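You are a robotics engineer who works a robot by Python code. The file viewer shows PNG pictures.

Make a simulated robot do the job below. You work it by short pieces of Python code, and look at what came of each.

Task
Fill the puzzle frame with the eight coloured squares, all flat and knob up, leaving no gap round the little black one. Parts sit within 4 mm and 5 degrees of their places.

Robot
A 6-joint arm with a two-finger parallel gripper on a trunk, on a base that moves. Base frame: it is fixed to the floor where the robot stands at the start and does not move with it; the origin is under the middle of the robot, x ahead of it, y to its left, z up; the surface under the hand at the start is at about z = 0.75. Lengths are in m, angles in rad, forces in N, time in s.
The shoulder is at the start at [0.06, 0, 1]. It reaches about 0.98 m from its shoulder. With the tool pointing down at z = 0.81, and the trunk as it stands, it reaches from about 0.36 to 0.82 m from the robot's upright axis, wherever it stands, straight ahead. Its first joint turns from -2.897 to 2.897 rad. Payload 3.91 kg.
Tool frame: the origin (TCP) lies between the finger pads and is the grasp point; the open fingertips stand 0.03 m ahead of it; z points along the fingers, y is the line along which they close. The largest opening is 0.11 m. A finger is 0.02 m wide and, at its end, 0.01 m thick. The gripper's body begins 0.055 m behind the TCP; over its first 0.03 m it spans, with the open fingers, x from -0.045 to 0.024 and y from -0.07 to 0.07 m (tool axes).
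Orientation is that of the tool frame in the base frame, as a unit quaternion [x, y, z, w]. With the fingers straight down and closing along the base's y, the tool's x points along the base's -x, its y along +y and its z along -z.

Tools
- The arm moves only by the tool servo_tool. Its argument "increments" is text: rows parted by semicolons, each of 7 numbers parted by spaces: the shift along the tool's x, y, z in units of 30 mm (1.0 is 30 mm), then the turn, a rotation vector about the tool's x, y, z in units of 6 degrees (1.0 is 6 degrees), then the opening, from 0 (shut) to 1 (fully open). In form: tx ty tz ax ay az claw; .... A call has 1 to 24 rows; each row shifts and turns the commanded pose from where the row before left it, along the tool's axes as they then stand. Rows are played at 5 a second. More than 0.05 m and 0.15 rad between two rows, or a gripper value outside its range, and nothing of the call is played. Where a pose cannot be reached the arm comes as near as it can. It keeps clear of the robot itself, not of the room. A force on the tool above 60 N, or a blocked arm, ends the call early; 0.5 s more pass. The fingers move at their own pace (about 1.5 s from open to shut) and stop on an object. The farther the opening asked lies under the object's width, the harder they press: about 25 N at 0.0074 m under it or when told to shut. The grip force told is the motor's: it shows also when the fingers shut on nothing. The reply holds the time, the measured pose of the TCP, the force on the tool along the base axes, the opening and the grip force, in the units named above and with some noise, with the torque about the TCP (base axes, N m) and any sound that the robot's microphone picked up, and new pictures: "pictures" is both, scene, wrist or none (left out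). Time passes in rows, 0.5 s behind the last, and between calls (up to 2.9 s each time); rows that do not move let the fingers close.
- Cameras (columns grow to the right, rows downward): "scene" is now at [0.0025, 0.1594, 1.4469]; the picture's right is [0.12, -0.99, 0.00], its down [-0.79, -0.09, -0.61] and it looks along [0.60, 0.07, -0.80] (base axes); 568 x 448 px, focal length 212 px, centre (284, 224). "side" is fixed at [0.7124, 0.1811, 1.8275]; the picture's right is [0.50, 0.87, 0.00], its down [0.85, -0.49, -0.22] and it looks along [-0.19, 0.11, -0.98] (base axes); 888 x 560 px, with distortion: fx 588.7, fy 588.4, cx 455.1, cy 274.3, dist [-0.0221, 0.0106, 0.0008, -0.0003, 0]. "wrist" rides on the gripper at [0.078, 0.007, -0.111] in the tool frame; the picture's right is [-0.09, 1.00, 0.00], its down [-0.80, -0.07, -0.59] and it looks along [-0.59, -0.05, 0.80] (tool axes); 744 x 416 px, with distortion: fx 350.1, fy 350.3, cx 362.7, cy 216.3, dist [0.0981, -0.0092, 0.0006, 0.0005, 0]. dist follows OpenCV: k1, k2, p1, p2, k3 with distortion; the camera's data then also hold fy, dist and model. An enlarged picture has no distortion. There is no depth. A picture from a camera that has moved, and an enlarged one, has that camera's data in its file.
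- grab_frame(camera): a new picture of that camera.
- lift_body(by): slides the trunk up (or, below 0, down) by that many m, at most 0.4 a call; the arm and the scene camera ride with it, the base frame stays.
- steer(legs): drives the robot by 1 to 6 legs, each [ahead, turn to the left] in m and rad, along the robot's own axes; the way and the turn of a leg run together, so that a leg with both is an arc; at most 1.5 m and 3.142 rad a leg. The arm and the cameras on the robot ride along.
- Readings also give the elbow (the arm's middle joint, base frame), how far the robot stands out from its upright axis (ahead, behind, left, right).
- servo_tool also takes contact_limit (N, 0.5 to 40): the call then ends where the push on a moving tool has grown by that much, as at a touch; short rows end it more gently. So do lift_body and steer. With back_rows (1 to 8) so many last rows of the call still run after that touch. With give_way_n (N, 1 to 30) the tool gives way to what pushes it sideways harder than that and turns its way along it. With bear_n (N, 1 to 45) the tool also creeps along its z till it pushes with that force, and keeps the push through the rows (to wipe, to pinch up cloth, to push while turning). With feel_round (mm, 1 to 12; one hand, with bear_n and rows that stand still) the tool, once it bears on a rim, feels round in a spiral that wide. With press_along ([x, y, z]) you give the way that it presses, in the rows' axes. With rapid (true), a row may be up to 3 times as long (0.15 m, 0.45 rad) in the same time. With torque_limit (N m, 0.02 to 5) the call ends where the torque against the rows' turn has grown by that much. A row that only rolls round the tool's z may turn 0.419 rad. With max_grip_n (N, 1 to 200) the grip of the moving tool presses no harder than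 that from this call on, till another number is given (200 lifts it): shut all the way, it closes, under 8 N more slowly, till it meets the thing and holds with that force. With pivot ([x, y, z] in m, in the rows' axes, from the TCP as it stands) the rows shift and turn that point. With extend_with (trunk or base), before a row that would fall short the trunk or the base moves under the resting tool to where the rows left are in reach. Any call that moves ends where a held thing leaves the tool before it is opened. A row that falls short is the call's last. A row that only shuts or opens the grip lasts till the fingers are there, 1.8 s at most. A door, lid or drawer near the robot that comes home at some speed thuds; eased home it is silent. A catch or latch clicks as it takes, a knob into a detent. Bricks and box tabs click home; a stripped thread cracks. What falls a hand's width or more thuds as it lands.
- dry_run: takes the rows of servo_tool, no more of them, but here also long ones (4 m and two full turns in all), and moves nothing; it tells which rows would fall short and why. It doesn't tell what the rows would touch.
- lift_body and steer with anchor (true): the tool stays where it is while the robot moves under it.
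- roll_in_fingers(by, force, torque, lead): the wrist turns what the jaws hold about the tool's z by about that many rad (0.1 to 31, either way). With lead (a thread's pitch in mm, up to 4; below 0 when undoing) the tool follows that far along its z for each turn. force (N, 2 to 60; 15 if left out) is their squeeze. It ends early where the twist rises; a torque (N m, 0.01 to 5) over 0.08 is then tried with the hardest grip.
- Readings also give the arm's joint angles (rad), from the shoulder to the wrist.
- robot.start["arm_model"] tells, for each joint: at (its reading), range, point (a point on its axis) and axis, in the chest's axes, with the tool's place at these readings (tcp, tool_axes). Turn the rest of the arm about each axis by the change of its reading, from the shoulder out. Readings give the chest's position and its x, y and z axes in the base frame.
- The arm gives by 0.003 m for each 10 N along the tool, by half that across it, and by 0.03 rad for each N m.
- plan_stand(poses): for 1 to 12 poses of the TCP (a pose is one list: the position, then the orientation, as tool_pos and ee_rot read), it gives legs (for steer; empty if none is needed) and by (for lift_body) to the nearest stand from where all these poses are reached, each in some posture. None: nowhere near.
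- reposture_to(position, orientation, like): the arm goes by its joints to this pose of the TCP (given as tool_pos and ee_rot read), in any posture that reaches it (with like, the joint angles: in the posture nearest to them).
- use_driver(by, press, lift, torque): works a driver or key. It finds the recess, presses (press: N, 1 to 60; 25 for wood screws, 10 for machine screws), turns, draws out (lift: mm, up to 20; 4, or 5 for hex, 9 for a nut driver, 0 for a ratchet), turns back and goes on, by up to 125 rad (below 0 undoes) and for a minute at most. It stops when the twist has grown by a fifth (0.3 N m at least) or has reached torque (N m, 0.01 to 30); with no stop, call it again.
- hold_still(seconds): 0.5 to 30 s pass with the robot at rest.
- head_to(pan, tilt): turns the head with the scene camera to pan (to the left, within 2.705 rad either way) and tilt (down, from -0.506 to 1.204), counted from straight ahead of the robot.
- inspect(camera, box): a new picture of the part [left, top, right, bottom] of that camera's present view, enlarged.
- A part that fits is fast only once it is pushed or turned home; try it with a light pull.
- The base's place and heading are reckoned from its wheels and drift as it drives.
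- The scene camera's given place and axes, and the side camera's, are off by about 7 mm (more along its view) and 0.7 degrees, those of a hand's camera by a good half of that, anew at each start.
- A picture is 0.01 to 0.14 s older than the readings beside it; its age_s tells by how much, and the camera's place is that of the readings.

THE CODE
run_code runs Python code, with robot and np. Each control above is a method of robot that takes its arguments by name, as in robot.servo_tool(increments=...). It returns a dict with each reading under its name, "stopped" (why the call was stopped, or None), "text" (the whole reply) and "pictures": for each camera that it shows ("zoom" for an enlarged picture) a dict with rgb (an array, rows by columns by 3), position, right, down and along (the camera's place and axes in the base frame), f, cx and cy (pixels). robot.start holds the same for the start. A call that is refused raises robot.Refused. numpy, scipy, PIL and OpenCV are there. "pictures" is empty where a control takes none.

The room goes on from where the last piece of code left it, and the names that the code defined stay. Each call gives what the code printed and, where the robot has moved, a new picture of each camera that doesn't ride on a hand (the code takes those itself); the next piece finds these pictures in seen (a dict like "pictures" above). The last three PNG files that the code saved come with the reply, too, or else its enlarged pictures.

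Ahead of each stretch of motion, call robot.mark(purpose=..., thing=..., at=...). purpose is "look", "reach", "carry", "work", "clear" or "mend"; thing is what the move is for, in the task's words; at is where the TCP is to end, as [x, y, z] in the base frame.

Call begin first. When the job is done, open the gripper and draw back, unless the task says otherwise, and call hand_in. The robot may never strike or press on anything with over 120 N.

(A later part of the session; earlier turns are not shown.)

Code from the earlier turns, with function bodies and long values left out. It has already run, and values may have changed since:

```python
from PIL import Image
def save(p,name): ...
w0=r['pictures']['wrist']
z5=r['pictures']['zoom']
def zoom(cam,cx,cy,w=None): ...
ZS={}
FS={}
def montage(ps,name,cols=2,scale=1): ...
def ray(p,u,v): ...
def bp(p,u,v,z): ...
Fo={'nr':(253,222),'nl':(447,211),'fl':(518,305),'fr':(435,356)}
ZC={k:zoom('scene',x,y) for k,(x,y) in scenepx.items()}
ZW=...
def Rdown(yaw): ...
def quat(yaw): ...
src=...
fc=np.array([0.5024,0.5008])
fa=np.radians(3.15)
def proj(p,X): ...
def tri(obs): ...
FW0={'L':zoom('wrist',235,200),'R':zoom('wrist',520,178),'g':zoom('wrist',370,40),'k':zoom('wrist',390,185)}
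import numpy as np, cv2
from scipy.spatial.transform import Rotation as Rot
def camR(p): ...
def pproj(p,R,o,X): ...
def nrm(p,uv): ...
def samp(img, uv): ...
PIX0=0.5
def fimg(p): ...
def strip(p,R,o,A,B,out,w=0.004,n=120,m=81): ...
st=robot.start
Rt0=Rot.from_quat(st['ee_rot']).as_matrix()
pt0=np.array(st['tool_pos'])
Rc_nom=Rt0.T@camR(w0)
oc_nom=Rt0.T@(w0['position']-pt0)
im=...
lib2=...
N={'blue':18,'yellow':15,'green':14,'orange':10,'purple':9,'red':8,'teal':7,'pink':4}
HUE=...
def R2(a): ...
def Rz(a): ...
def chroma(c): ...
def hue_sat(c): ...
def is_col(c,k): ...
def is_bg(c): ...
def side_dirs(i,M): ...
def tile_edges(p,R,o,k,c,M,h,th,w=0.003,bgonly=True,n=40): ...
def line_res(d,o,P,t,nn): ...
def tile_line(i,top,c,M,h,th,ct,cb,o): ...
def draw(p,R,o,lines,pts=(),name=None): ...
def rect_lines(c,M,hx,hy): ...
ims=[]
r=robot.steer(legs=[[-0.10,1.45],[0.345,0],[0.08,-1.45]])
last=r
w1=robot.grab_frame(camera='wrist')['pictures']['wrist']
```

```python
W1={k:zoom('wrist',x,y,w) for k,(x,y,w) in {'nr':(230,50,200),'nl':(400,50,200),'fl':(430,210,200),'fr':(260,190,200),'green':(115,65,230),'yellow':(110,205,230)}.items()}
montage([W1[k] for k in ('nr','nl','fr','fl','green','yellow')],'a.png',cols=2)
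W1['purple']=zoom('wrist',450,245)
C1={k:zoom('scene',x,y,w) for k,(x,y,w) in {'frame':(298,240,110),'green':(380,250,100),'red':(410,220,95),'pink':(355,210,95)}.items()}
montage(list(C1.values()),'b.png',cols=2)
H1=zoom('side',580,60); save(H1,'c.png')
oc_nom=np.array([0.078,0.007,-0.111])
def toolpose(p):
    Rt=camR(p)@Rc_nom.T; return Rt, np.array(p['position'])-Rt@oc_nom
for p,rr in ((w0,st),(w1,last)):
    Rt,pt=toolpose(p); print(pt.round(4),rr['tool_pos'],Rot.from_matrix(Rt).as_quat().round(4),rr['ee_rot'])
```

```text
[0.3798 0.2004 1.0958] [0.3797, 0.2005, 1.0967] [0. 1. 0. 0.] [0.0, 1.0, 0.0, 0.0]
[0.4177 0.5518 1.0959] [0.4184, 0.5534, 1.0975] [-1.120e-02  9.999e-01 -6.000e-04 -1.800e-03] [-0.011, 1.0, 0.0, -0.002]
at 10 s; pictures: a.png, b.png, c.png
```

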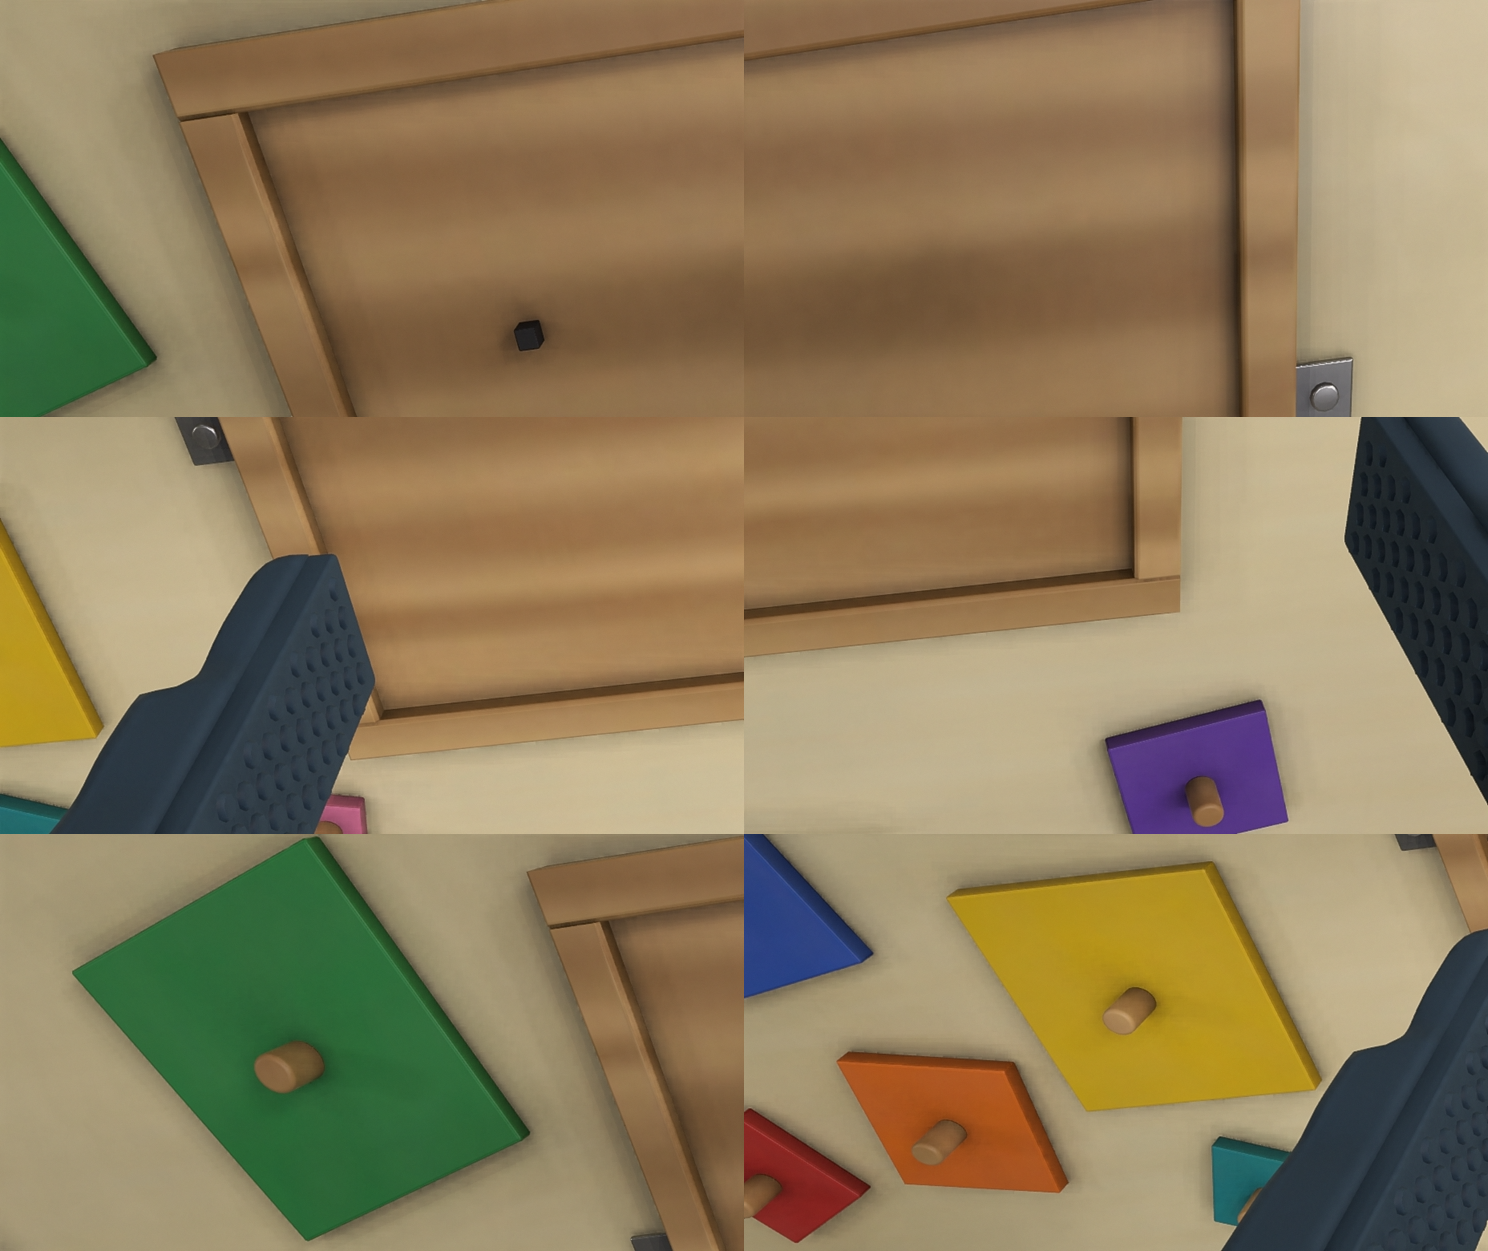

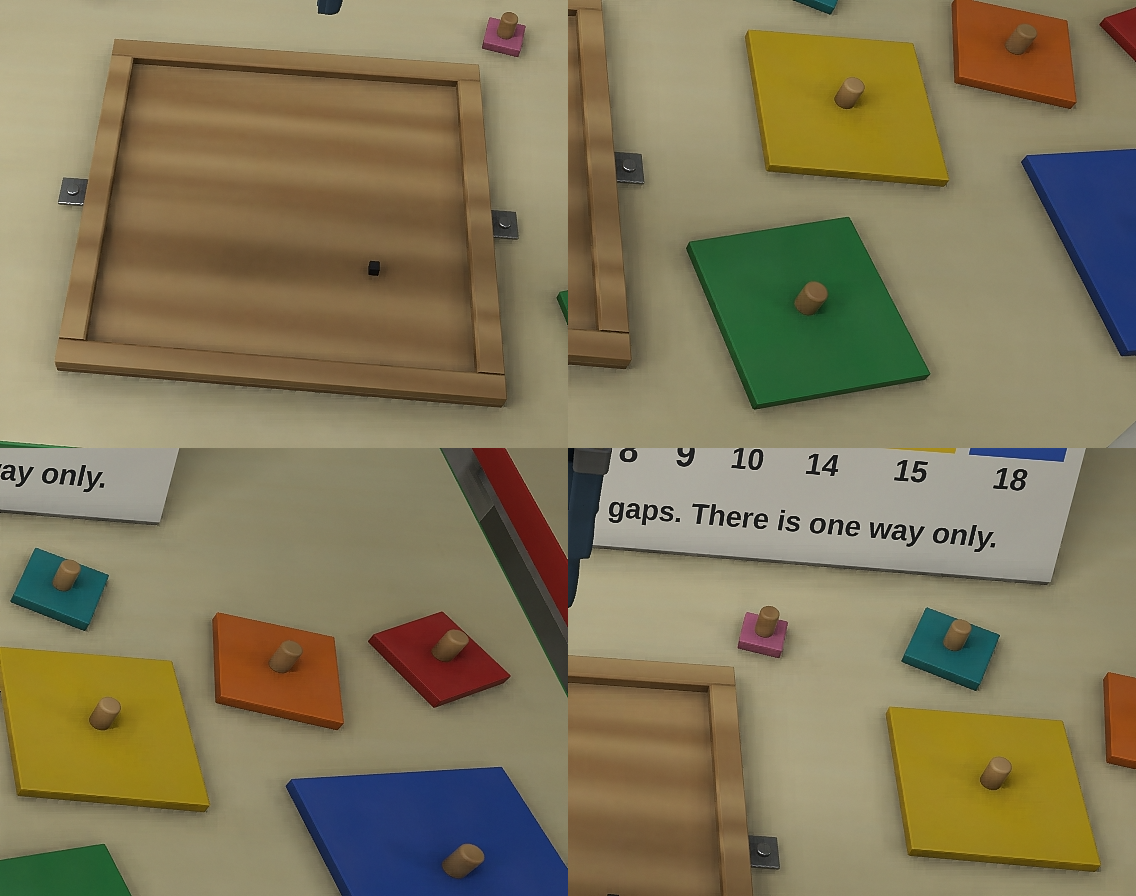

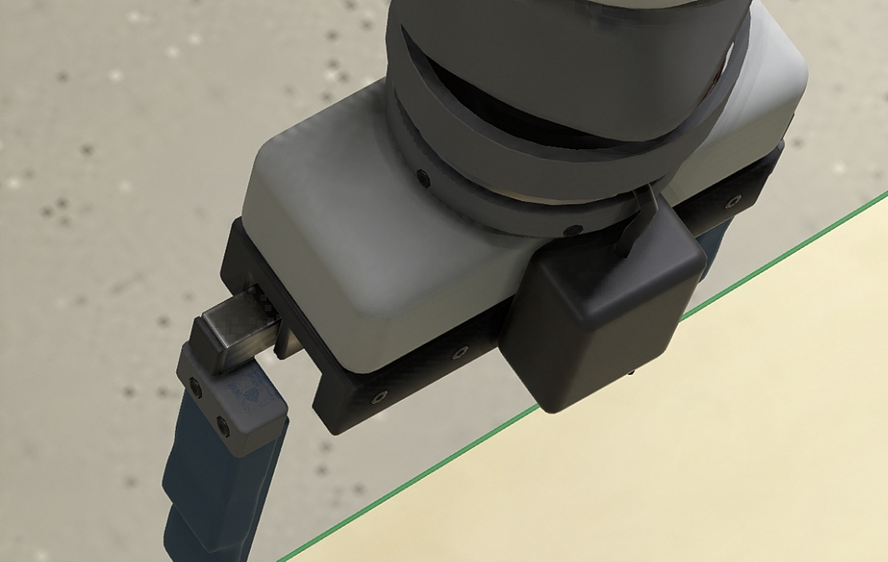

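```python
lib3 = r'''
class BA:
    def __init__(s):
        s.v={}; s.prior={}; s.shots={}; s.pics=[]; s.obs=[]; s.extra=[]
    def add(s,name,val,sig=None,mean=None):
        s.v[name]=np.atleast_1d(np.array(val,float)).copy()
        if sig is not None: s.prior[name]=(np.array(val if mean is None else mean,float).copy(),np.array(sig,float))
    def handeye(s,v):
        return Rc_nom@Rot.from_rotvec(v['he'][3:]).as_matrix(), oc_nom+v['he'][:3]
    def tool(s,name,v=None):
        v=v or s.v; sh=s.shots[name]; d=v['s_'+name]
        return Rot.from_rotvec(d[3:]).as_matrix()@sh['Rt'], sh['pt']+d[:3]
    def cam(s,name,v=None):
        v=v or s.v; sh=s.shots[name]; d=v['s_'+name]
        if sh['type']=='wrist':
            Rt,pt=s.tool(name,v); Rh,oh=s.handeye(v); R=Rt@Rh; o=pt+Rt@oh
            if sh.get('old'):
                Q=Rz(v['drift'][2]); R=Q@R; o=Q@o+np.r_[v['drift'][:2],0]
            return R,o
        return Rot.from_rotvec(d[3:]).as_matrix()@sh['R'], sh['o']+d[:3]
    def add_shot(s,name,typ,p,old=False,sig=None):
        if typ=='wrist':
            Rt,pt=toolpose(p); s.shots[name]=dict(type=typ,Rt=Rt,pt=pt,old=old)
            s.add('s_'+name,np.zeros(6),sig or [0.0005]*3+[0.0015]*3)
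        else:
            s.shots[name]=dict(type=typ,R=camR(p),o=np.array(p['position'],float))
            s.add('s_'+name,np.zeros(6),[0.03]*3+[0.04]*3)
    def tile(s,key,v=None,shot=None):
        """key 'blue', 'blue@in' (in the frame), 'blue@hand'"""
        v=v or s.v; k=key.split('@')[0]; q=v[key]; h=(N[k]*v['u'][0]-v['gap'][0])/2; th=v['th'][0]
        if '@hand' in key:
            Rt,pt=s.tool(shot,v); M=Rt@np.diag([-1.,1,-1])@Rot.from_rotvec(q[3:]).as_matrix()
            return pt+Rt@q[:3],M,h,th
        z=v['zt'][0]+th+(v['fz'][0] if '@in' in key else 0)
        return np.array([q[0],q[1],z]),Rz(q[2]),h,th
    def line(s,ob,v,o):
        key,i,kind=ob['key'],ob['i'],ob['kind']
        if key=='frame':
            q=v['frame']; M=Rz(q[2]); nn,t=side_dirs(i,M); hi=(32 if i%2==0 else 33)*v['u'][0]/2+v['fgap'][0]
            zt=v['zt'][0]; ez=np.array([0,0,1.])
            c=np.array([q[0],q[1],zt])
            if kind=='outer': return c+nn*(hi+v['wall'][0])+ez*v['fz'][1],t,nn
            if kind=='foot': return c+nn*hi+ez*v['fz'][0],t,nn
            if kind=='obot': return c+nn*(hi+v['wall'][0]),t,nn
        if key=='black':
            q=v['frame']; M=Rz(q[2]); u=v['u'][0]
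            c=np.array([q[0],q[1],v['zt'][0]+v['fz'][0]+v['blk'][1]])+M@np.array([-6.5*u+v['blk'][2],-8*u+v['blk'][3],0])
            return tile_line(i,kind=='top',c,M,v['blk'][0],v['blk'][1],0.0003,0,o)
        c,M,h,th=s.tile(key,v,ob['shot'])
        return tile_line(i,kind=='top',c,M,h,th,v['ch'][0],v['ch'][1],o)
    def ores(s,ob,v,cams):
        if ob['shot'] not in cams: cams[ob['shot']]=s.cam(ob['shot'],v)
        R,o=cams[ob['shot']]
        return line_res(ob['d']@R.T,o,*s.line(ob,v,o))
    def put(s,shot,p,key,i,kind,uv,sig,pic=None):
        # robust straight line through the rays, kept as its two ends
        d=nrm(p,uv); keep=np.ones(len(d),bool)
        for it in range(4):
            n=np.linalg.svd(d[keep])[2][-1]; r=d@n*p['f']; sd=max(1.48*np.median(abs(r[keep])),0.15); keep=abs(r)<2.5*sd
        if keep.sum()<5 or sd>1.5: return
        dd=d[keep]; dd=dd-np.outer(dd@n,n); e=np.array([dd[0],dd[-1]]); e/=np.linalg.norm(e,axis=1)[:,None]
        R,o=s.cam(shot); ob=dict(shot=shot,key=key,i=i,kind=kind,d=e,uv=uv[keep],pic=pic)
        rg=s.ores(ob,s.v,{})[1].mean(); ob['sig']=np.hypot(sig,0.35*rg/p['f']); s.obs.append(ob)
    def detect(s,shot,p,keys,w=0.003,pic=None):
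        R,o=s.cam(shot)
        for key in keys:
            if key=='frame':
                for i in range(4):
                    for kind in ('outer','foot'):
                        P,t,nn=s.line(dict(key='frame',i=i,kind=kind),s.v,o); f=(o-P)@nn/(o-P)[2]
                        if kind=='outer' and f>-0.01: continue
                        if kind=='foot' and (f>-0.25 or w>0.0021): continue
                        L=0.14 if kind=='outer' else 0.12
                        ss=np.linspace(-L,L,141); X=P+ss[:,None]*t; vis=(X-o)@R[:,2]>0.05
                        Y=(X-o)@R; vis&=(abs(Y[:,0]/Y[:,2])<1.3)&(abs(Y[:,1]/Y[:,2])<1.3)
                        if vis.sum()<8: continue
                        ww=w if kind=='outer' else 0.0012
                        S,sx,uv,ok=strip(p,R,o,X[vis][0],X[vis][-1],nn,w=ww,n=150,m=61)
                        ci=S[:,:6].mean(1); co=S[:,-6:].mean(1); hi_=hue_sat(ci); ho=hue_sat(co)
                        wood=lambda h:(h[:,0]>18)&(h[:,0]<40)&(h[:,1]>0.3)&(h[:,1]<0.8)
                        pts=[]
                        if kind=='outer':
                            good=ok&wood(hi_)&(ho[:,0]>39)&(ho[:,0]<62)&(ho[:,1]<0.36)&(ho[:,1]>0.12)&(ho[:,2]>0.4)
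                            for j in np.where(good)[0]:
                                a=chroma(ci[j]); b=chroma(co[j]); q=(chroma(S[j])-b)@(a-b)/((a-b)@(a-b)); thr=0.55
                                idx=np.where((q[:-1]>=thr)&(q[1:]<thr))[0]
                                if len(idx)==0: continue
                                m=idx[-1]; fr=(q[m]-thr)/(q[m]-q[m+1]); pts.append(uv[j,m]*(1-fr)+uv[j,m+1]*fr)
                        else:
                            Lm=S.mean(2); good=ok&wood(hi_)&wood(ho)&(co.mean(1)<0.8*ci.mean(1))
                            g=-gaussian_filter(Lm,(1.0,1.5),order=(0,1))
                            for j in np.where(good)[0]:
                                m=np.argmax(g[j])
                                if 3<m<57: pts.append(uv[j,m])
                        if len(pts)>=10: s.put(shot,p,key,i,kind,np.array(pts),0.00012 if kind=='outer' else 0.0002,pic)
            elif key=='black':
                for i in range(4):
                    P,t,nn=s.line(dict(key='black',i=i,kind='top'),s.v,o); kind='top' if (o-P)@nn<0 else 'bot'
                    P,t,nn=s.line(dict(key='black',i=i,kind=kind),s.v,o)
                    if (P-o)@R[:,2]<0.05: continue
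                    S,sx,uv,ok=strip(p,R,o,P-t*0.002,P+t*0.002,nn,w=0.002,n=10,m=61); pts=[]
                    for j in np.where(ok)[0]:
                        q=S[j,:,0]; a=q[:8].mean(); b=q[-8:].mean()
                        if a>60 or b<a+25: continue
                        thr=(min(a,q.min()+8)+b)/2; idx=np.where((q[:-1]<=thr)&(q[1:]>thr))[0]
                        if len(idx): m=idx[-1]; fr=(q[m]-thr)/(q[m]-q[m+1]); pts.append(uv[j,m]*(1-fr)+uv[j,m+1]*fr)
                    if len(pts)>=8: s.put(shot,p,key,i,kind,np.array(pts),0.0002 if kind=='top' else 0.0005,pic)
            else:
                c,M,h,th=s.tile(key,None,shot); Y=(c-o)@R
                if Y[2]<0.03: continue
                for i,top,uv,f in tile_edges(p,R,o,key.split('@')[0],c,M,h,th,w=w):
                    s.put(shot,p,key,i,'top' if top else 'bot',uv,(0.0001 if f<-0.03 else 0.00025) if top else (0.0005 if f<0.2 else 0.0003),pic)
    def redetect(s,w,shots=None):
        s.obs=[ob for ob in s.obs if shots is not None and ob['shot'] not in shots]
        for n,(shot,p,keys) in enumerate(s.pics):
            if shots is None or shot in shots: s.detect(shot,p,keys,w,n)
    def deps(s,ob):
        d={'s_'+ob['shot'],'u','zt','fz',ob['key']}
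        if s.shots[ob['shot']]['type']=='wrist': d|={'he','drift'}
        d|={'frame','fgap','wall','blk'} if ob['key'] in('frame','black') else {'gap','th','ch'}
        return d
    def solve(s,free=None,iters=6,verbose=True):
        free=[k for k in (free or s.v)]; off=np.cumsum([0]+[len(s.v[k]) for k in free])
        obs=[ob for ob in s.obs if s.deps(ob)&set(free)]; dep=[s.deps(ob) for ob in obs]
        for it in range(iters):
            cams={}; r0=np.array([s.ores(ob,s.v,cams)[0]/ob['sig'] for ob in obs]).reshape(-1,2)
            e0=np.concatenate([f(s.v) for f in s.extra]) if s.extra else np.zeros(0)
            J=np.zeros((len(obs),2,off[-1])); Je=np.zeros((len(e0),off[-1])); Hp=np.full(off[-1],1e-2); gp=np.zeros(off[-1])
            for a,k in enumerate(free):
                ids=[n for n in range(len(obs)) if k in dep[n]]
                for j in range(len(s.v[k])):
                    v=dict(s.v); v[k]=v[k].copy(); v[k][j]+=1e-6; cams={}
                    for n in ids: J[n,:,off[a]+j]=(s.ores(obs[n],v,cams)[0]/obs[n]['sig']-r0[n])/1e-6
                    if s.extra: Je[:,off[a]+j]=(np.concatenate([f(v) for f in s.extra])-e0)/1e-6
                if k in s.prior:
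                    m,sg=s.prior[k]; Hp[off[a]:off[a+1]]=1/sg**2; gp[off[a]:off[a+1]]=(s.v[k]-m)/sg**2
            sc=max(2.0,1.5*np.median(abs(r0))) if len(obs) else 1
            wt=(1/(1+(r0/sc)**2)).ravel(); J=J.reshape(-1,off[-1]); r=r0.ravel()
            H=(J*wt[:,None]).T@J+Je.T@Je+np.diag(Hp); g=(J*wt[:,None]).T@r+Je.T@e0+gp
            dx=-np.linalg.solve(H,g)
            for a,k in enumerate(free): s.v[k]=s.v[k]+dx[off[a]:off[a+1]]
            if abs(dx).max()<2e-5: break
        C=np.sqrt(np.diag(np.linalg.inv(H))); s.sd={k:C[off[a]:off[a+1]] for a,k in enumerate(free)}
        if verbose: print('obs',len(obs),'median',np.median(abs(r0)).round(2),'>3:',(abs(r0)>3).sum(),'extra',e0.round(1))
    def show(s,keys=None):
        for k in keys or s.v: print(k,(s.v[k]*1e3).round(2),'+-',(s.sd[k]*1e3).round(2) if k in s.sd else '')
    def report(s,shot):
        out={}
        for ob in s.obs:
            if ob['shot']==shot: out.setdefault(ob['key'],[]).append('%d%s(%+.2f,%+.2f)'%(ob['i'],ob['kind'][0],*(s.ores(ob,s.v,{})[0]*1e3)))
        for k in out: print(' ',shot,k,' '.join(out[k]))
    def overlay(s,n):
        shot,p,keys=s.pics[n]; R,o=s.cam(shot); L=[]
        for key in keys:
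            if key=='frame':
                for i in range(4):
                    for kind in('outer','foot'):
                        P,t,nn=s.line(dict(key=key,i=i,kind=kind),s.v,o); h=(33 if i%2==0 else 32)*0.004+(0.018 if kind=='outer' else 0); L.append((P-t*h,P+t*h))
            elif key!='black':
                c,M,h,th=s.tile(key,None,shot); L+=rect_lines(c,M,h,h)
        return draw(p,R,o,L,[ob['uv'] for ob in s.obs if ob['pic']==n])
'''
open('lib3.py','w').write(lib3); exec(lib3)
B=BA()
B.add('u',0.008,0.00003); B.add('gap',0.001,0.001); B.add('th',0.008,0.002); B.add('ch',[0.0008,0.0008],[0.0002,0.001])
B.add('zt',0.75,0.01); B.add('fz',[0.004,0.012],[0.003,0.004]); B.add('fgap',0.0005,0.001); B.add('wall',0.017,0.002); B.add('blk',[0.0035,0.008,0,0],[0.001,0.002,0.001,0.001])
B.add('he',np.zeros(6),[0.004]*3+[0.007]*3); B.add('drift',np.zeros(3),[0.03,0.03,0.04])
for k,(x,y,a) in src.items(): B.add(k,[x,y,np.radians(a)])
B.add('frame',[*fc,fa])
B.add_shot('side','fixed',ZS['blue']); B.add_shot('w0','wrist',w0,old=True); B.add_shot('w1','wrist',w1); B.add_shot('c0','fixed',z5); B.add_shot('c1','fixed',C1['frame'])
# coarse start from hand-picked corners
def corner_fit(shot,pts):
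    pass
B.v['s_side'][2]=0.006
for k in N: B.pics.append(('side',ZS[k],[k]))
for k in FS: B.pics.append(('side',FS[k],['frame']+(['black'] if k=='nr' else [])))
B.redetect(0.003)
B.solve(free=list(N)+['frame','s_side','gap','wall'])
B.show(list(N)+['frame','s_side','gap','wall'])
for nm,ps in (('w0',list(ZW.values())),('w1',list(W1.values())),('c0',[ZC[k] for k in('green','blue','yellow','red','purple','frame')]),('c1',list(C1.values()))):
    for p in ps: B.pics.append((nm,p,list(N)+['frame','black']))
ids=[n for n,q in enumerate(B.pics)]
montage([B.overlay(n) for n in (12,14,16,21,23,28,29,30)],'a.png',cols=2)
```

```text
obs 32 median 0.3 >3: 0 extra []
blue [481.15  -8.61 215.47] +- [31.54 31.76 40.03]
yellow [563.85 192.89  42.16] +- [30.6  30.93 40.02]
green [398.66 237.2  315.47] +- [30.72 32.86 40.03]
orange [ 631.66   64.08 -147.49] +- [30.95 30.53 40.06]
purple [722.88 669.77 253.95] +- [2512.49 9679.29   40.16]
red [658.79 -50.67 502.49] +- [31.98 30.47 40.09]
teal [ 686.36  204.19 -383.31] +- [30.63 30.37 40.09]
pink [ 679.14  339.21 -178.22] +- [31.26 30.41 40.45]
frame [482.29 499.7   55.57] +- [ 556.45 9984.56   40.06]
s_side [-0.    0.   -4.5   2.67 19.37  0.  ] +- [30.   30.    3.24  4.35  5.77 40.  ]
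gap [1.25] +- [0.23]
wall [19.] +- [0.52]
at 10 s; pictures: a.png
```

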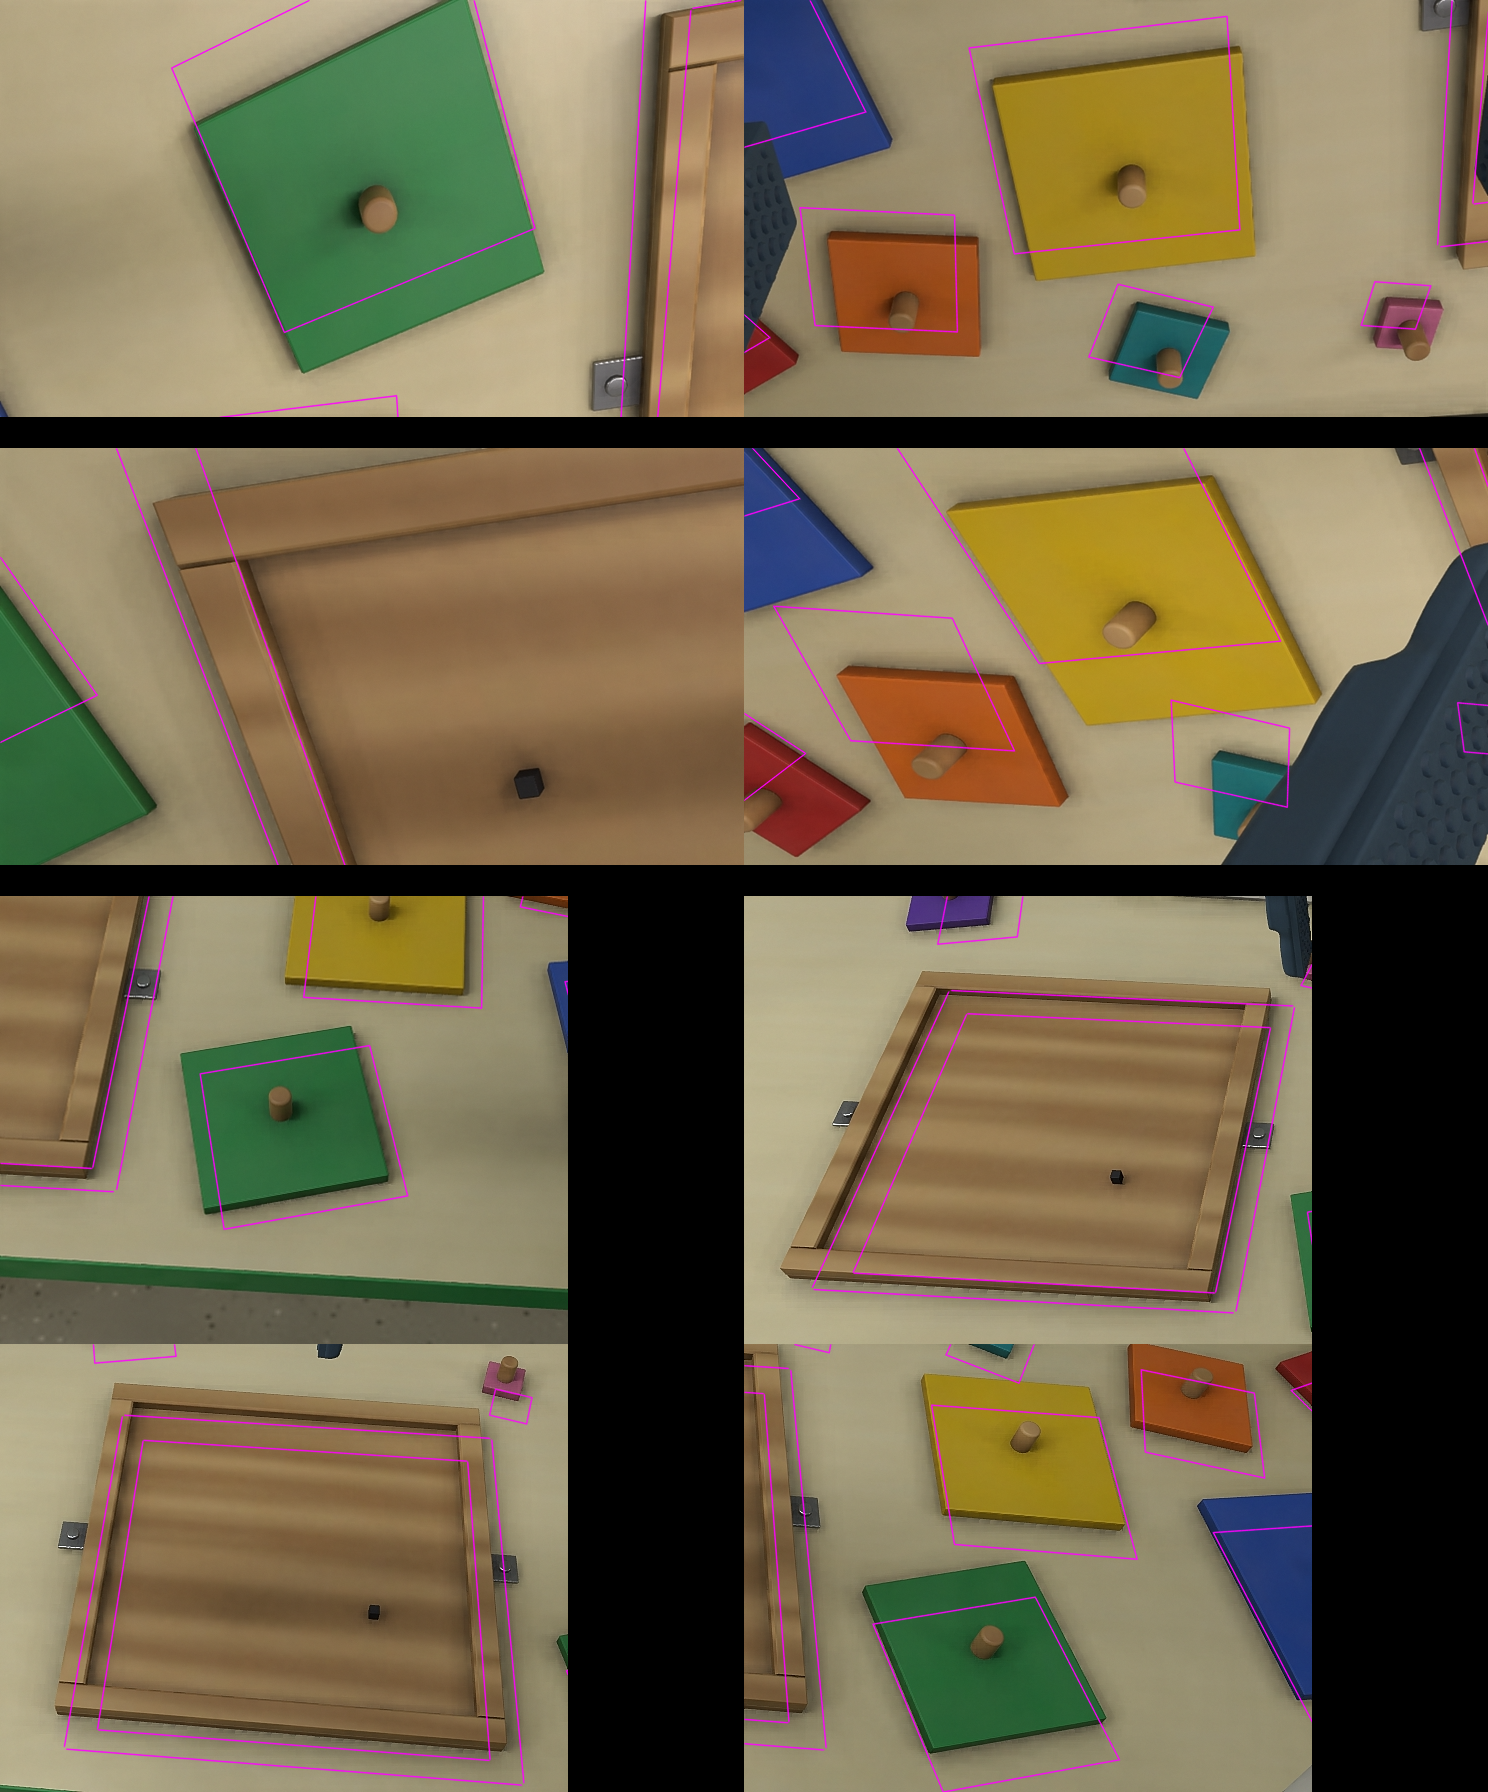

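```python
PT=[('w0',ZW['green'],'green',(-1,-1),(196,127)),('w0',ZW['green'],'green',(1,-1),(303,372)),('w0',ZW['green'],'green',(1,1),(543,271)),
('w0',ZW['yellow'],'yellow',(-1,-1),(250,86)),('w0',ZW['yellow'],'yellow',(1,1),(511,256)),('w0',ZW['yellow'],'yellow',(1,-1),(292,279)),
('w0',ZW['blue'],'blue',(-1,-1),(150,131)),('w0',ZW['blue'],'blue',(1,1),(578,311)),('w0',ZW['frame'],'frame',(1,-1),(289,410)),
('w1',W1['nr'],'frame',(-1,-1),(154,55)),('w1',W1['fl'],'frame',(1,1),(436,194)),('w1',W1['fr'],'frame',(1,-1),(352,342)),
('w1',W1['green'],'green',(-1,-1),(73,138)),('w1',W1['green'],'green',(1,-1),(308,407)),('w1',W1['green'],'green',(1,1),(521,305)),
('w1',W1['yellow'],'yellow',(-1,-1),(204,63)),('w1',W1['yellow'],'yellow',(1,-1),(344,277)),('w1',W1['fl'],'purple',(1,1),(544,404)),
('c0',z5,'frame',(1,1),(178,75)),('c0',z5,'frame',(1,-1),(526,92)),('c0',z5,'frame',(-1,1),(37,372)),('c0',ZC['green'],'green',(1,1),(181,157)),('c0',ZC['green'],'green',(1,-1),(351,130)),('c0',ZC['blue'],'blue',(1,1),(150,140)),('c0',ZC['blue'],'blue',(1,-1),(356,124)),
('c1',C1['frame'],'frame',(1,1),(115,39)),('c1',C1['frame'],'frame',(1,-1),(479,65)),('c1',C1['frame'],'frame',(-1,1),(55,359)),('c1',C1['green'],'green',(1,1),(119,242)),('c1',C1['green'],'green',(1,-1),(281,217)),('c1',C1['red'],'blue',(1,1),(286,332)),
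('side',FS['nr'],'frame',(-1,-1),Fo['nr']),('side',FS['nl'],'frame',(-1,1),Fo['nl']),('side',FS['fl'],'frame',(1,1),Fo['fl']),('side',FS['fr'],'frame',(1,-1),Fo['fr']),
('side',ZS['purple'],'purple',(1,1),(590,282)),('side',ZS['purple'],'purple',(-1,1),(431,139))]
def ptres(v):
    out=[];cams={}
    for shot,p,key,(a,b),uv in PT:
        if shot not in cams: cams[shot]=B.cam(shot,v)
        R,o=cams[shot]
        if key=='frame':
            q=v['frame']; e=v['fgap'][0]+v['wall'][0]
            X=np.array([q[0],q[1],v['zt'][0]+v['fz'][1]])+Rz(q[2])@np.array([a*(16*v['u'][0]+e),b*(16.5*v['u'][0]+e),0])
        else:
            c,M,h,th=B.tile(key,v); X=c+M@np.array([a*h,b*h,-0.0005])
        out+=list((pproj(p,R,o,X)[0]-uv)/2)
    return np.array(out)
B.extra=[ptres]; B.solve(iters=10); B.extra=[]
for w in (0.003,0.002,0.002):
    B.redetect(w); B.solve()
B.show()
for s_ in B.shots: B.report(s_)
```

```text
obs 32 median 0.33 >3: 0 extra [-1.2 -0.3 -0.2  0.7  0.9  0.6 -0.9 -0.7  0.4 -0.3  0.   0.8 -0.4 -0.4
  2.   0.  -0.5  0.  -0.4 -0.2 -0.2 -0.2 -0.5 -0.  -0.1  0.1  0.2  0.2
  1.6  0.2 -0.6 -0.1  0.1  0.1 -0.1 -0.2  0.3 -0.1  0.3  0.2 -0.2  0.1
 -0.1  0.3  0.3 -0.1 -0.2 -0.3 -0.2  0.   0.1 -0.2 -0.2  0.3  0.1  0.2
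  0.3 -0.3 -0.8 -0.1  0.5  0.1 -0.4  0.1 -0.4  0.1  0.7 -0.4  0.8 -0.6
  0.6  0.5 -0.5 -0.4]
obs 260 median 0.26 >3: 0 extra []
obs 285 median 0.27 >3: 0 extra []
obs 286 median 0.27 >3: 0 extra []
u [7.99] +- [0.03]
gap [1.19] +- [0.1]
th [7.99] +- [0.85]
ch [0.81 0.51] +- [0.19 0.84]
zt [747.27] +- [4.03]
fz [ 5.36 13.81] +- [0.89 0.87]
fgap [0.07] +- [0.23]
wall [18.2] +- [0.19]
blk [3.57 8.54 0.15 0.05] +- [0.14 0.59 0.17 0.13]
he [ 1.24  0.16 -1.    3.34 -2.98  0.27] +- [3.9  3.9  3.64 1.2  3.99 5.34]
drift [16.79 -3.46 -5.26] +- [2.59 1.78 2.15]
green [434.71 235.94 322.04] +- [4.46 4.15 6.75]
blue [518.46  -9.71 219.6 ] +- [5.45 4.61 6.75]
yellow [599.76 192.62  47.68] +- [4.69 4.5  6.74]
orange [ 668.35   63.78 -141.91] +- [5.24 4.86 6.81]
red [696.32 -51.21 506.76] +- [5.77 5.13 6.98]
teal [ 722.45  204.76 -376.9 ] +- [4.78 4.87 6.98]
pink [ 714.45  340.12 -169.18] +- [4.41 4.73 8.  ]
purple [754.73 679.55 259.77] +- [4.36 4.85 6.84]
frame [515.66 503.64  60.87] +- [4.01 4.11 6.72]
s_side [23.24 -0.07 -3.49  3.17  7.14  5.82] +- [4.97 5.03 4.44 0.81 1.04 6.71]
s_w0 [ 0.   -0.   -0.03 -0.63 -0.38  0.  ] +- [0.5  0.5  0.39 1.09 1.15 1.5 ]
s_w1 [-0.02  0.    0.05  0.52  0.54 -0.1 ] +- [0.5  0.5  0.39 1.08 1.14 1.49]
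s_c0 [ 32.16  -4.94 -14.7  -12.55   1.73  -0.05] +- [4.87 4.69 3.81 0.41 0.7  6.72]
s_c1 [ 13.72  -2.21 -14.03 -11.9    1.95   6.64] +- [4.12 4.41 3.83 0.6  0.78 6.72]
  side blue 0b(-0.49,-0.52) 1b(+0.17,+0.08) 2t(-0.10,-0.10) 3t(+0.02,-0.04)
  side yellow 0b(+0.80,+0.81) 1t(+0.27,+0.22) 2t(+0.03,+0.01) 3t(+0.25,+0.26)
  side green 0b(-0.56,-0.23) 1t(+0.03,+0.01) 2t(-0.11,-0.09) 3b(-0.21,-0.20)
  side orange 1b(+0.30,+0.34) 2t(+0.02,+0.11) 3t(+0.05,+0.04)
  side purple 0t(-0.01,-0.06) 1t(+0.01,+0.03) 2b(-0.06,-0.03) 3b(+0.16,+0.09)
  side red 0b(-0.16,-0.18) 1b(+0.19,+0.22) 2t(-0.03,-0.04) 3t(+0.06,+0.04)
  side teal 0t(+0.12,+0.09) 1t(-0.01,+0.00) 2t(-0.01,+0.05) 3t(+0.10,+0.07)
  side pink 0b(+0.28,+0.32) 1t(+0.01,+0.04) 2t(+0.03,+0.09) 3b(+0.19,+0.27)
  side frame 2o(-0.04,-0.04) 2f(-0.05,-0.00) 1o(+0.13,+0.07) 1f(+0.08,+0.05) 2o(+0.03,+0.11) 2f(+0.02,+0.11) 1o(-0.05,-0.13) 1f(-0.07,-0.08)
  side black 0b(+0.79,+0.20) 3b(+0.21,+0.12)
  w0 green 0t(-0.07,+0.00) 1t(+0.01,+0.09) 2b(-0.38,-0.40) 3t(+0.15,-0.03) 0t(-0.23,-0.12) 1t(-0.14,-0.00) 2b(-0.36,-0.37) 3t(+0.14,-0.07)
  w0 blue 0t(-0.11,+0.03) 1b(+0.01,+0.14) 2b(-0.30,-0.23) 3t(+0.16,+0.05) 0t(-0.05,-0.02) 1b(+0.05,+0.12)
  w0 yellow 2b(-0.00,-0.11) 3t(+0.03,+0.11) 0t(+0.03,-0.04) 1t(+0.03,+0.22) 2b(+0.09,-0.01) 3t(+0.02,-0.00) 0t(-0.13,-0.24) 1t(-0.29,+0.04) 2b(-0.17,-0.25) 3t(-0.01,-0.18)
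  w0 orange 2b(-0.01,+0.11) 0t(+0.10,+0.16) 1b(-0.02,+0.10) 2b(+0.10,+0.11) 3t(+0.03,-0.08)
  w0 red 0t(+0.00,-0.03) 1b(+0.02,+0.24)
  w0 teal 0t(-0.20,-0.10) 1t(-0.24,-0.21) 2b(-0.22,-0.26) 3b(-0.86,-1.02)
  w0 pink 0t(+0.11,+0.10) 1t(+0.08,+0.05) 2b(+0.05,+0.10) 3b(-0.05,+0.01)
  w0 purple 2b(-0.33,-0.32)
  w0 frame 0o(+0.05,-0.12) 0f(-0.02,-0.01) 1o(-0.12,-0.05) 1f(+0.02,-0.04)
  w0 black 0t(-0.12,-0.10) 1t(+0.06,+0.02) 2b(-0.04,-0.19) 3b(-0.19,-0.07)
  w1 green 0t(-0.09,-0.06) 1b(+0.01,+0.11) 0t(-0.08,-0.02) 1b(-0.02,+0.10) 2t(-0.06,-0.07) 3t(+0.12,+0.08)
  w1 frame 3o(+0.03,+0.03) 3f(+0.01,-0.03) 1o(+0.06,+0.06) 0o(+0.03,-0.05) 0f(-0.02,-0.04) 1o(-0.08,-0.03) 0o(+0.08,+0.06) 0f(+0.02,-0.01) 3o(-0.02,-0.00) 3o(+0.04,+0.02) 3f(-0.04,-0.08) 3o(-0.03,-0.02)
  w1 black 0t(-0.07,-0.08) 1b(+0.01,+0.04) 2b(+0.08,+0.04) 3t(+0.07,+0.04)
  w1 purple 0t(+0.00,+0.02) 1t(-0.04,+0.00) 2b(+0.03,+0.06) 3t(+0.03,-0.02) 0t(+0.04,+0.07) 1t(-0.02,+0.01) 2b(+0.28,+0.31) 3t(+0.06,-0.03)
  w1 yellow 0t(+0.07,+0.06) 1b(+0.16,+0.31) 0t(+0.09,+0.03) 1b(+0.19,+0.32) 2b(-0.13,-0.21) 3t(+0.05,+0.03)
  w1 teal 2b(-0.05,-0.05) 0t(-0.14,-0.16) 2b(-0.11,-0.20) 3t(+0.01,-0.14)
  w1 pink 1b(-0.11,-0.15) 2b(+0.10,+0.22)
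  w1 blue 0t(-0.01,+0.00) 1b(+0.23,+0.23)
  w1 orange 0t(+0.15,+0.23) 1b(+0.29,+0.28) 2b(+0.07,+0.09) 3t(+0.14,+0.11)
  w1 red 0t(-0.14,-0.09) 1b(+0.26,+0.31) 3t(+0.11,+0.11)
  c0 blue 1b(-0.08,-0.02) 0t(-0.01,-0.00) 1b(-0.08,+0.02) 2b(-0.14,-0.05) 3t(+0.00,-0.09) 0t(-0.02,+0.02) 1b(-0.10,+0.02) 0t(-0.03,-0.02) 1b(-0.10,+0.04) 3t(+0.01,-0.04)
  c0 yellow 1t(-0.05,+0.11) 2b(+0.06,-0.01) 3t(+0.03,+0.20) 0t(-0.09,-0.05) 2b(+0.08,-0.01) 3t(+0.13,-0.03) 0t(-0.05,-0.09) 1t(-0.13,+0.07) 2b(+0.07,+0.04) 3t(+0.04,+0.09) 3t(+0.08,+0.04)
  c0 green 0t(-0.04,+0.01) 1t(-0.11,-0.01) 2b(-0.35,-0.30) 3t(-0.03,-0.20) 0t(-0.09,+0.02) 1t(-0.08,-0.04) 3t(-0.02,-0.24) 1t(-0.16,-0.08)
  c0 orange 2b(+0.10,+0.24) 0t(+0.03,+0.11) 1t(+0.04,+0.14) 2b(+0.12,+0.12) 3t(+0.17,-0.02) 0t(+0.07,+0.13) 1t(-0.02,+0.11) 2b(+0.10,+0.13) 3t(+0.19,-0.08) 0t(+0.02,+0.08) 1t(+0.00,+0.11) 2b(+0.06,+0.12) 3t(+0.23,-0.07)
  c0 red 1b(+0.12,+0.11) 2b(-0.04,-0.06) 3t(-0.00,+0.05) 0t(-0.06,-0.02) 1b(+0.06,+0.12) 2b(-0.09,-0.15) 3t(+0.09,+0.10)
  c0 teal 0t(-0.22,-0.13) 1t(-0.32,-0.24) 2b(-0.35,-0.32) 3b(-0.82,-1.11)
  c0 pink 0t(+0.04,+0.02) 2b(+0.01,+0.01) 3b(-0.20,-0.08) 2b(-0.18,-0.01)
  c0 frame 0o(+0.08,+0.02) 0o(+0.02,-0.04) 0f(-0.02,+0.00) 1o(-0.14,-0.05) 1f(+0.10,+0.14) 0o(-0.01,-0.10) 0f(-0.08,-0.06) 1o(-0.23,-0.11) 1f(+0.01,-0.03)
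  c0 purple 0t(-0.14,-0.11) 1t(-0.14,-0.08) 2b(-0.25,-0.16) 3b(-0.77,-1.08) 1t(-0.26,-0.20) 2b(-0.24,-0.16) 3b(-0.86,-0.96)
  c0 black 0t(+0.04,-0.01) 1t(-0.02,+0.12) 2b(-0.07,-0.19) 3b(-0.02,-0.26)
  c1 pink 0t(-0.11,+0.07) 1b(+0.08,-0.13) 2b(-0.17,-0.02) 3t(+0.20,-0.11) 0t(-0.02,+0.15) 1b(+0.08,-0.06) 2b(-0.06,+0.04) 3t(+0.14,-0.00)
  c1 frame 0o(+0.05,-0.03) 0f(+0.02,+0.04) 1o(-0.08,+0.05) 3o(-0.05,-0.05) 3o(+0.07,-0.07) 0o(+0.07,+0.06) 0f(+0.07,-0.02) 3o(+0.05,-0.14)
  c1 black 0t(+0.08,-0.03) 1b(-0.03,-0.07) 2b(-0.17,+0.03) 3t(-0.01,-0.03)
  c1 blue 0t(-0.04,-0.06) 1b(+0.05,-0.08) 0t(-0.04,-0.03) 1b(+0.01,+0.01) 3t(+0.15,+0.11)
  c1 yellow 0t(-0.04,-0.12) 1b(-0.07,+0.13) 2b(+0.10,-0.03) 3t(-0.05,-0.07) 0t(-0.02,-0.08) 1b(+0.01,+0.09) 2b(+0.11,-0.00) 3t(+0.02,-0.01) 0t(-0.00,-0.08) 1b(-0.06,+0.14) 2b(+0.08,+0.02) 3t(-0.01,-0.03)
  c1 green 0t(-0.18,-0.08) 1b(-0.18,-0.11) 2b(-0.57,-0.49) 3t(+0.04,-0.06) 0t(-0.17,-0.10) 3t(+0.02,-0.02)
  c1 orange 0t(+0.03,+0.09) 1b(+0.04,+0.08) 2b(+0.09,+0.15) 3t(+0.08,-0.02) 0t(+0.09,+0.16) 1b(+0.07,+0.04) 2b(+0.13,+0.15) 3t(+0.12,+0.05) 0t(+0.13,+0.14) 1b(+0.05,+0.08) 2b(+0.11,+0.08)
  c1 red 0t(-0.11,-0.05) 1b(+0.14,+0.22) 0t(-0.05,-0.03) 1b(+0.11,+0.17) 2b(-0.26,-0.30) 3t(+0.08,+0.13)
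  c1 teal 2b(-0.07,-0.33) 0t(-0.20,-0.11) 1b(-0.09,-0.29) 2b(-0.24,-0.25) 3t(-0.01,-0.15) 0t(-0.20,-0.12) 1b(-0.12,-0.23) 2b(-0.25,-0.28) 3t(-0.06,-0.18)
at 10 s; pictures: none, as the robot has not moved
```

```python
lib4 = r'''
def Rdown(yaw): return Rz(yaw)@np.diag([-1.,1,-1])
def yaw_of(R): return np.arctan2(-R[0,1],R[1,1])
def now():
    p=robot.grab_frame(camera='wrist')['pictures']['wrist']; Rt,pt=toolpose(p); return Rt,pt,p
def curve(pts,rad=0.04):
    pts=[np.array(p,float) for p in pts]; out=[pts[0]]
    for i in range(1,len(pts)-1):
        a,b,c=pts[i-1],pts[i],pts[i+1]; la=np.linalg.norm(b-a); lc=np.linalg.norm(c-b)
        ra=min(rad,la*(0.6 if i==1 else 0.5)); rc=min(rad*1.5,lc*(0.7 if i==len(pts)-2 else 0.5))
        A=b+(a-b)*ra/la; C=b+(c-b)*rc/lc
        for t in np.linspace(0,1,20): out.append((1-t)**2*A+2*t*(1-t)*b+t*t*C)
    out.append(pts[-1]); return np.array(out)
def plan(R0,p0,pts,R1,vmax=0.046,rad=0.04,nmin=3,nmax=24):
    P=curve([p0]+list(pts),rad); s=np.r_[0,np.cumsum(np.linalg.norm(np.diff(P,axis=0),axis=1))]; L=s[-1]
    hs=np.r_[0,np.cumsum(np.linalg.norm(np.diff(P[:,:2],axis=0),axis=1))]
    rv=Rot.from_matrix(R0.T@R1).as_rotvec()
    for n in range(nmin,nmax+1):
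        k=np.arange(n); w=np.minimum(1,np.minimum((k+0.7)/3.5,(n-k-0.4)/4.0))
        if L*w.max()/w.sum()<=vmax: break
    S=L*np.cumsum(w)/w.sum()
    X=np.c_[[np.interp(S,s,P[:,j]) for j in range(3)]].T
    f=np.interp(S,s,hs)/hs[-1] if hs[-1]>0.03 else S/L
    return [(R0@Rot.from_rotvec(rv*a).as_matrix(),x) for a,x in zip(f,X)]
def rows_of(R0,p0,poses,claw):
    rows=[]; R,p=R0,np.array(p0); claw=np.broadcast_to(claw,(len(poses),))
    for (R1,p1),c in zip(poses,claw):
        d=R.T@(p1-p)/0.03; a=Rot.from_matrix(R.T@R1).as_rotvec()/np.radians(6)
        rows.append(' '.join('%.5f'%x for x in [*d,*a,c])); R,p=R1,np.array(p1)
    return rows
def brief(r):
    print({k:r.get(k) for k in ('stopped','clock','tool_pos','ft_force','torque','finger_gap','gripper_force')},[l for l in r['text'].split('\n') if not l.split(':')[0] in ('clock','tool_pos','ee_rot','ft_force','torque','finger_gap','gripper_force','joint angles','elbow','trunk travel left (down, up)','robot x, y, heading','stands out','chest position','chest axes','head pan, tilt')])
def play(rows,**kw):
    global last
    last=robot.servo_tool(increments='; '.join(rows),**kw); brief(last); return last
def where(Rw=None,pw=None):
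    Rt,pt,p=now(); print('at',(pt*1e3).round(2),'yaw',np.degrees(yaw_of(Rt)).round(2),'tilt',(Rt[:2,2]*1e3).round(1),('err',((pt-pw)*1e3).round(2),(Rot.from_matrix(Rt@Rw.T).as_rotvec()*1e3).round(1)) if pw is not None else '')
    return Rt,pt,p
OPEN=0.31
'''
open('lib4.py','w').write(lib4); exec(lib4)
Rt,pt,p=now()
q=B.v['blue']; goal=np.array([q[0],q[1],0.835]); Rg=Rdown(q[2])
poses=plan(Rt,pt,[[q[0]-0.005,q[1]+0.04,0.90],goal],Rg,rad=0.1)
n=len(poses); rows=rows_of(Rt,pt,poses,np.interp(np.arange(n),[0,n*0.6],[1,OPEN]))
print(n,robot.dry_run(increments='; '.join(rows))['text'])
robot.mark(purpose='reach',thing='blue square',at=[float(q[0]),float(q[1]),0.79])
play(rows); Rt,pt,w2=where(Rg,goal); save(w2,'a.png')
```

```text
18 every row is in reach
{'stopped': None, 'clock': 14.1, 'tool_pos': [0.5183, -0.0096, 0.8346], 'ft_force': [-0.3, 0.5, 0.8], 'torque': [0.0, -0.01, -0.03], 'finger_gap': 0.0341, 'gripper_force': 0.1} ["joints allow a turn about the tool's z of: [3.84, -2.094]"]
at [518.58 -10.34 834.13] yaw 12.55 tilt [-3.4 -0.5] ('err', array([ 0.11, -0.63, -0.87]), array([-0.5,  3.4, -0.6]))
at 14 s; pictures: scene, side, a.png
```

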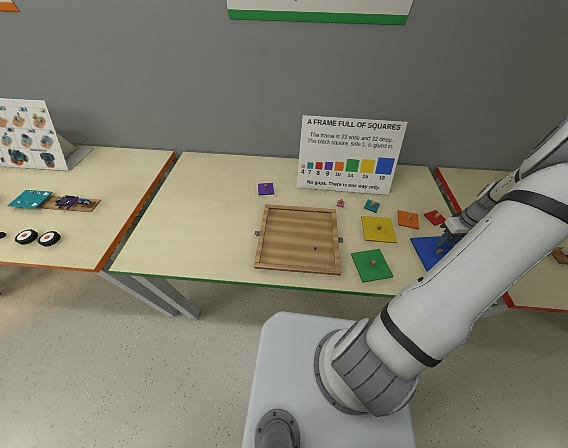

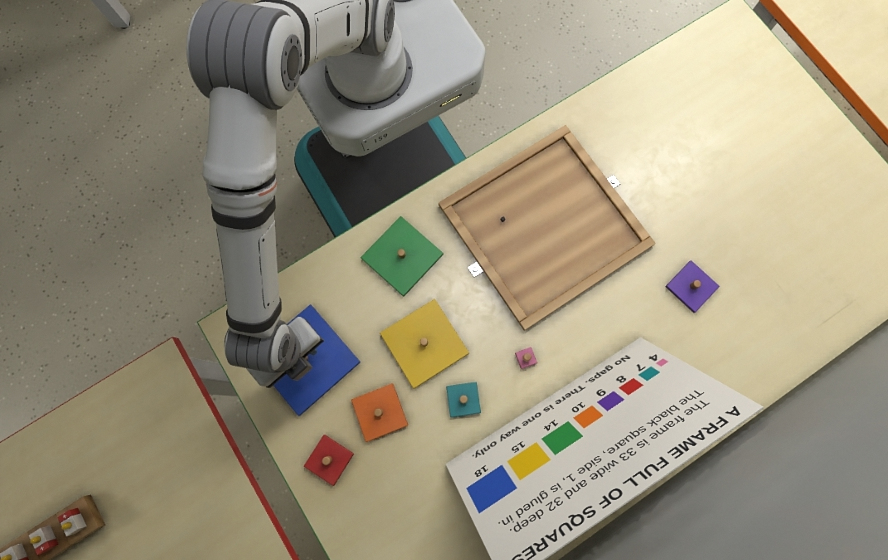

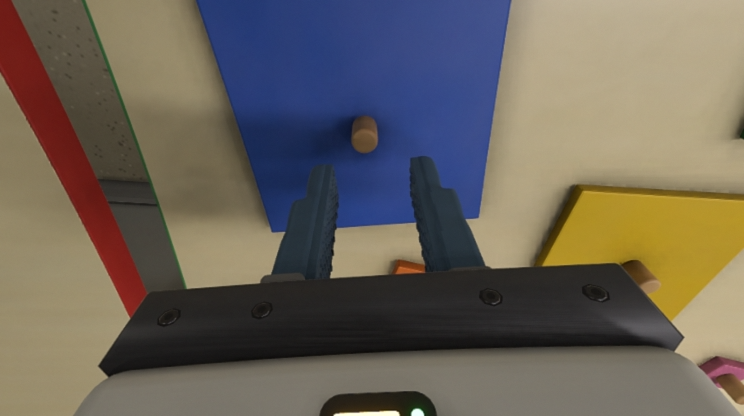

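```python
W2={'mid':zoom('wrist',372,165),'all':zoom('wrist',355,120,420),'y':zoom('wrist',630,220,230)}
montage([W2['mid'],W2['all']],'a.png',cols=1)
Image.fromarray(cv2.resize(W2['mid']['rgb'],None,fx=2,fy=2,interpolation=cv2.INTER_CUBIC)).save('b.png')
crops=[]
for k,(x,y) in (('L',(470,50)),('L',(520,238)),('R',(250,55)),('R',(215,265))):
    crops.append(cv2.resize(FW0[k]['rgb'][y-50:y+50,x-50:x+50],None,fx=5,fy=5,interpolation=cv2.INTER_CUBIC))
montage(crops,'c.png')
B.add_shot('w2','wrist',w2)
for p in (W2['all'],W2['y']): B.pics.append(('w2',p,['blue','yellow','orange']))
for w in (0.006,0.003,0.002):
    B.redetect(w,['w2']); B.solve()
B.report('w2'); B.show(['u','zt','he','blue','frame','s_w0','s_w1','s_w2'])
```

```text
obs 292 median 0.26 >3: 0 extra []
obs 293 median 0.27 >3: 0 extra []
obs 291 median 0.27 >3: 0 extra []
  w2 blue 0t(-0.05,+0.10) 1t(-0.05,+0.04) 3t(+0.01,-0.05)
  w2 yellow 1t(-0.05,+0.03) 2b(+0.01,+0.15)
u [7.99] +- [0.01]
zt [746.88] +- [3.74]
he [ 2.34 -0.22 -1.05  3.08 -4.53  2.46] +- [3.43 3.82 3.63 1.13 1.41 1.76]
blue [515.69 -10.92 216.25] +- [3.44 3.72 1.93]
frame [514.52 502.79  57.7 ] +- [3.31 3.64 1.85]
s_w0 [ 0.   -0.   -0.17 -0.64 -0.13  0.  ] +- [0.5  0.5  0.35 0.97 1.1  1.5 ]
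s_w1 [-0.07  0.09 -0.07  0.56  0.8  -0.56] +- [0.5  0.48 0.36 0.96 1.09 1.17]
s_w2 [ 0.04 -0.09  0.26  0.09 -0.52  0.35] +- [0.5  0.48 0.39 1.07 1.36 1.17]
at 14 s; pictures: a.png, b.png, c.png
```

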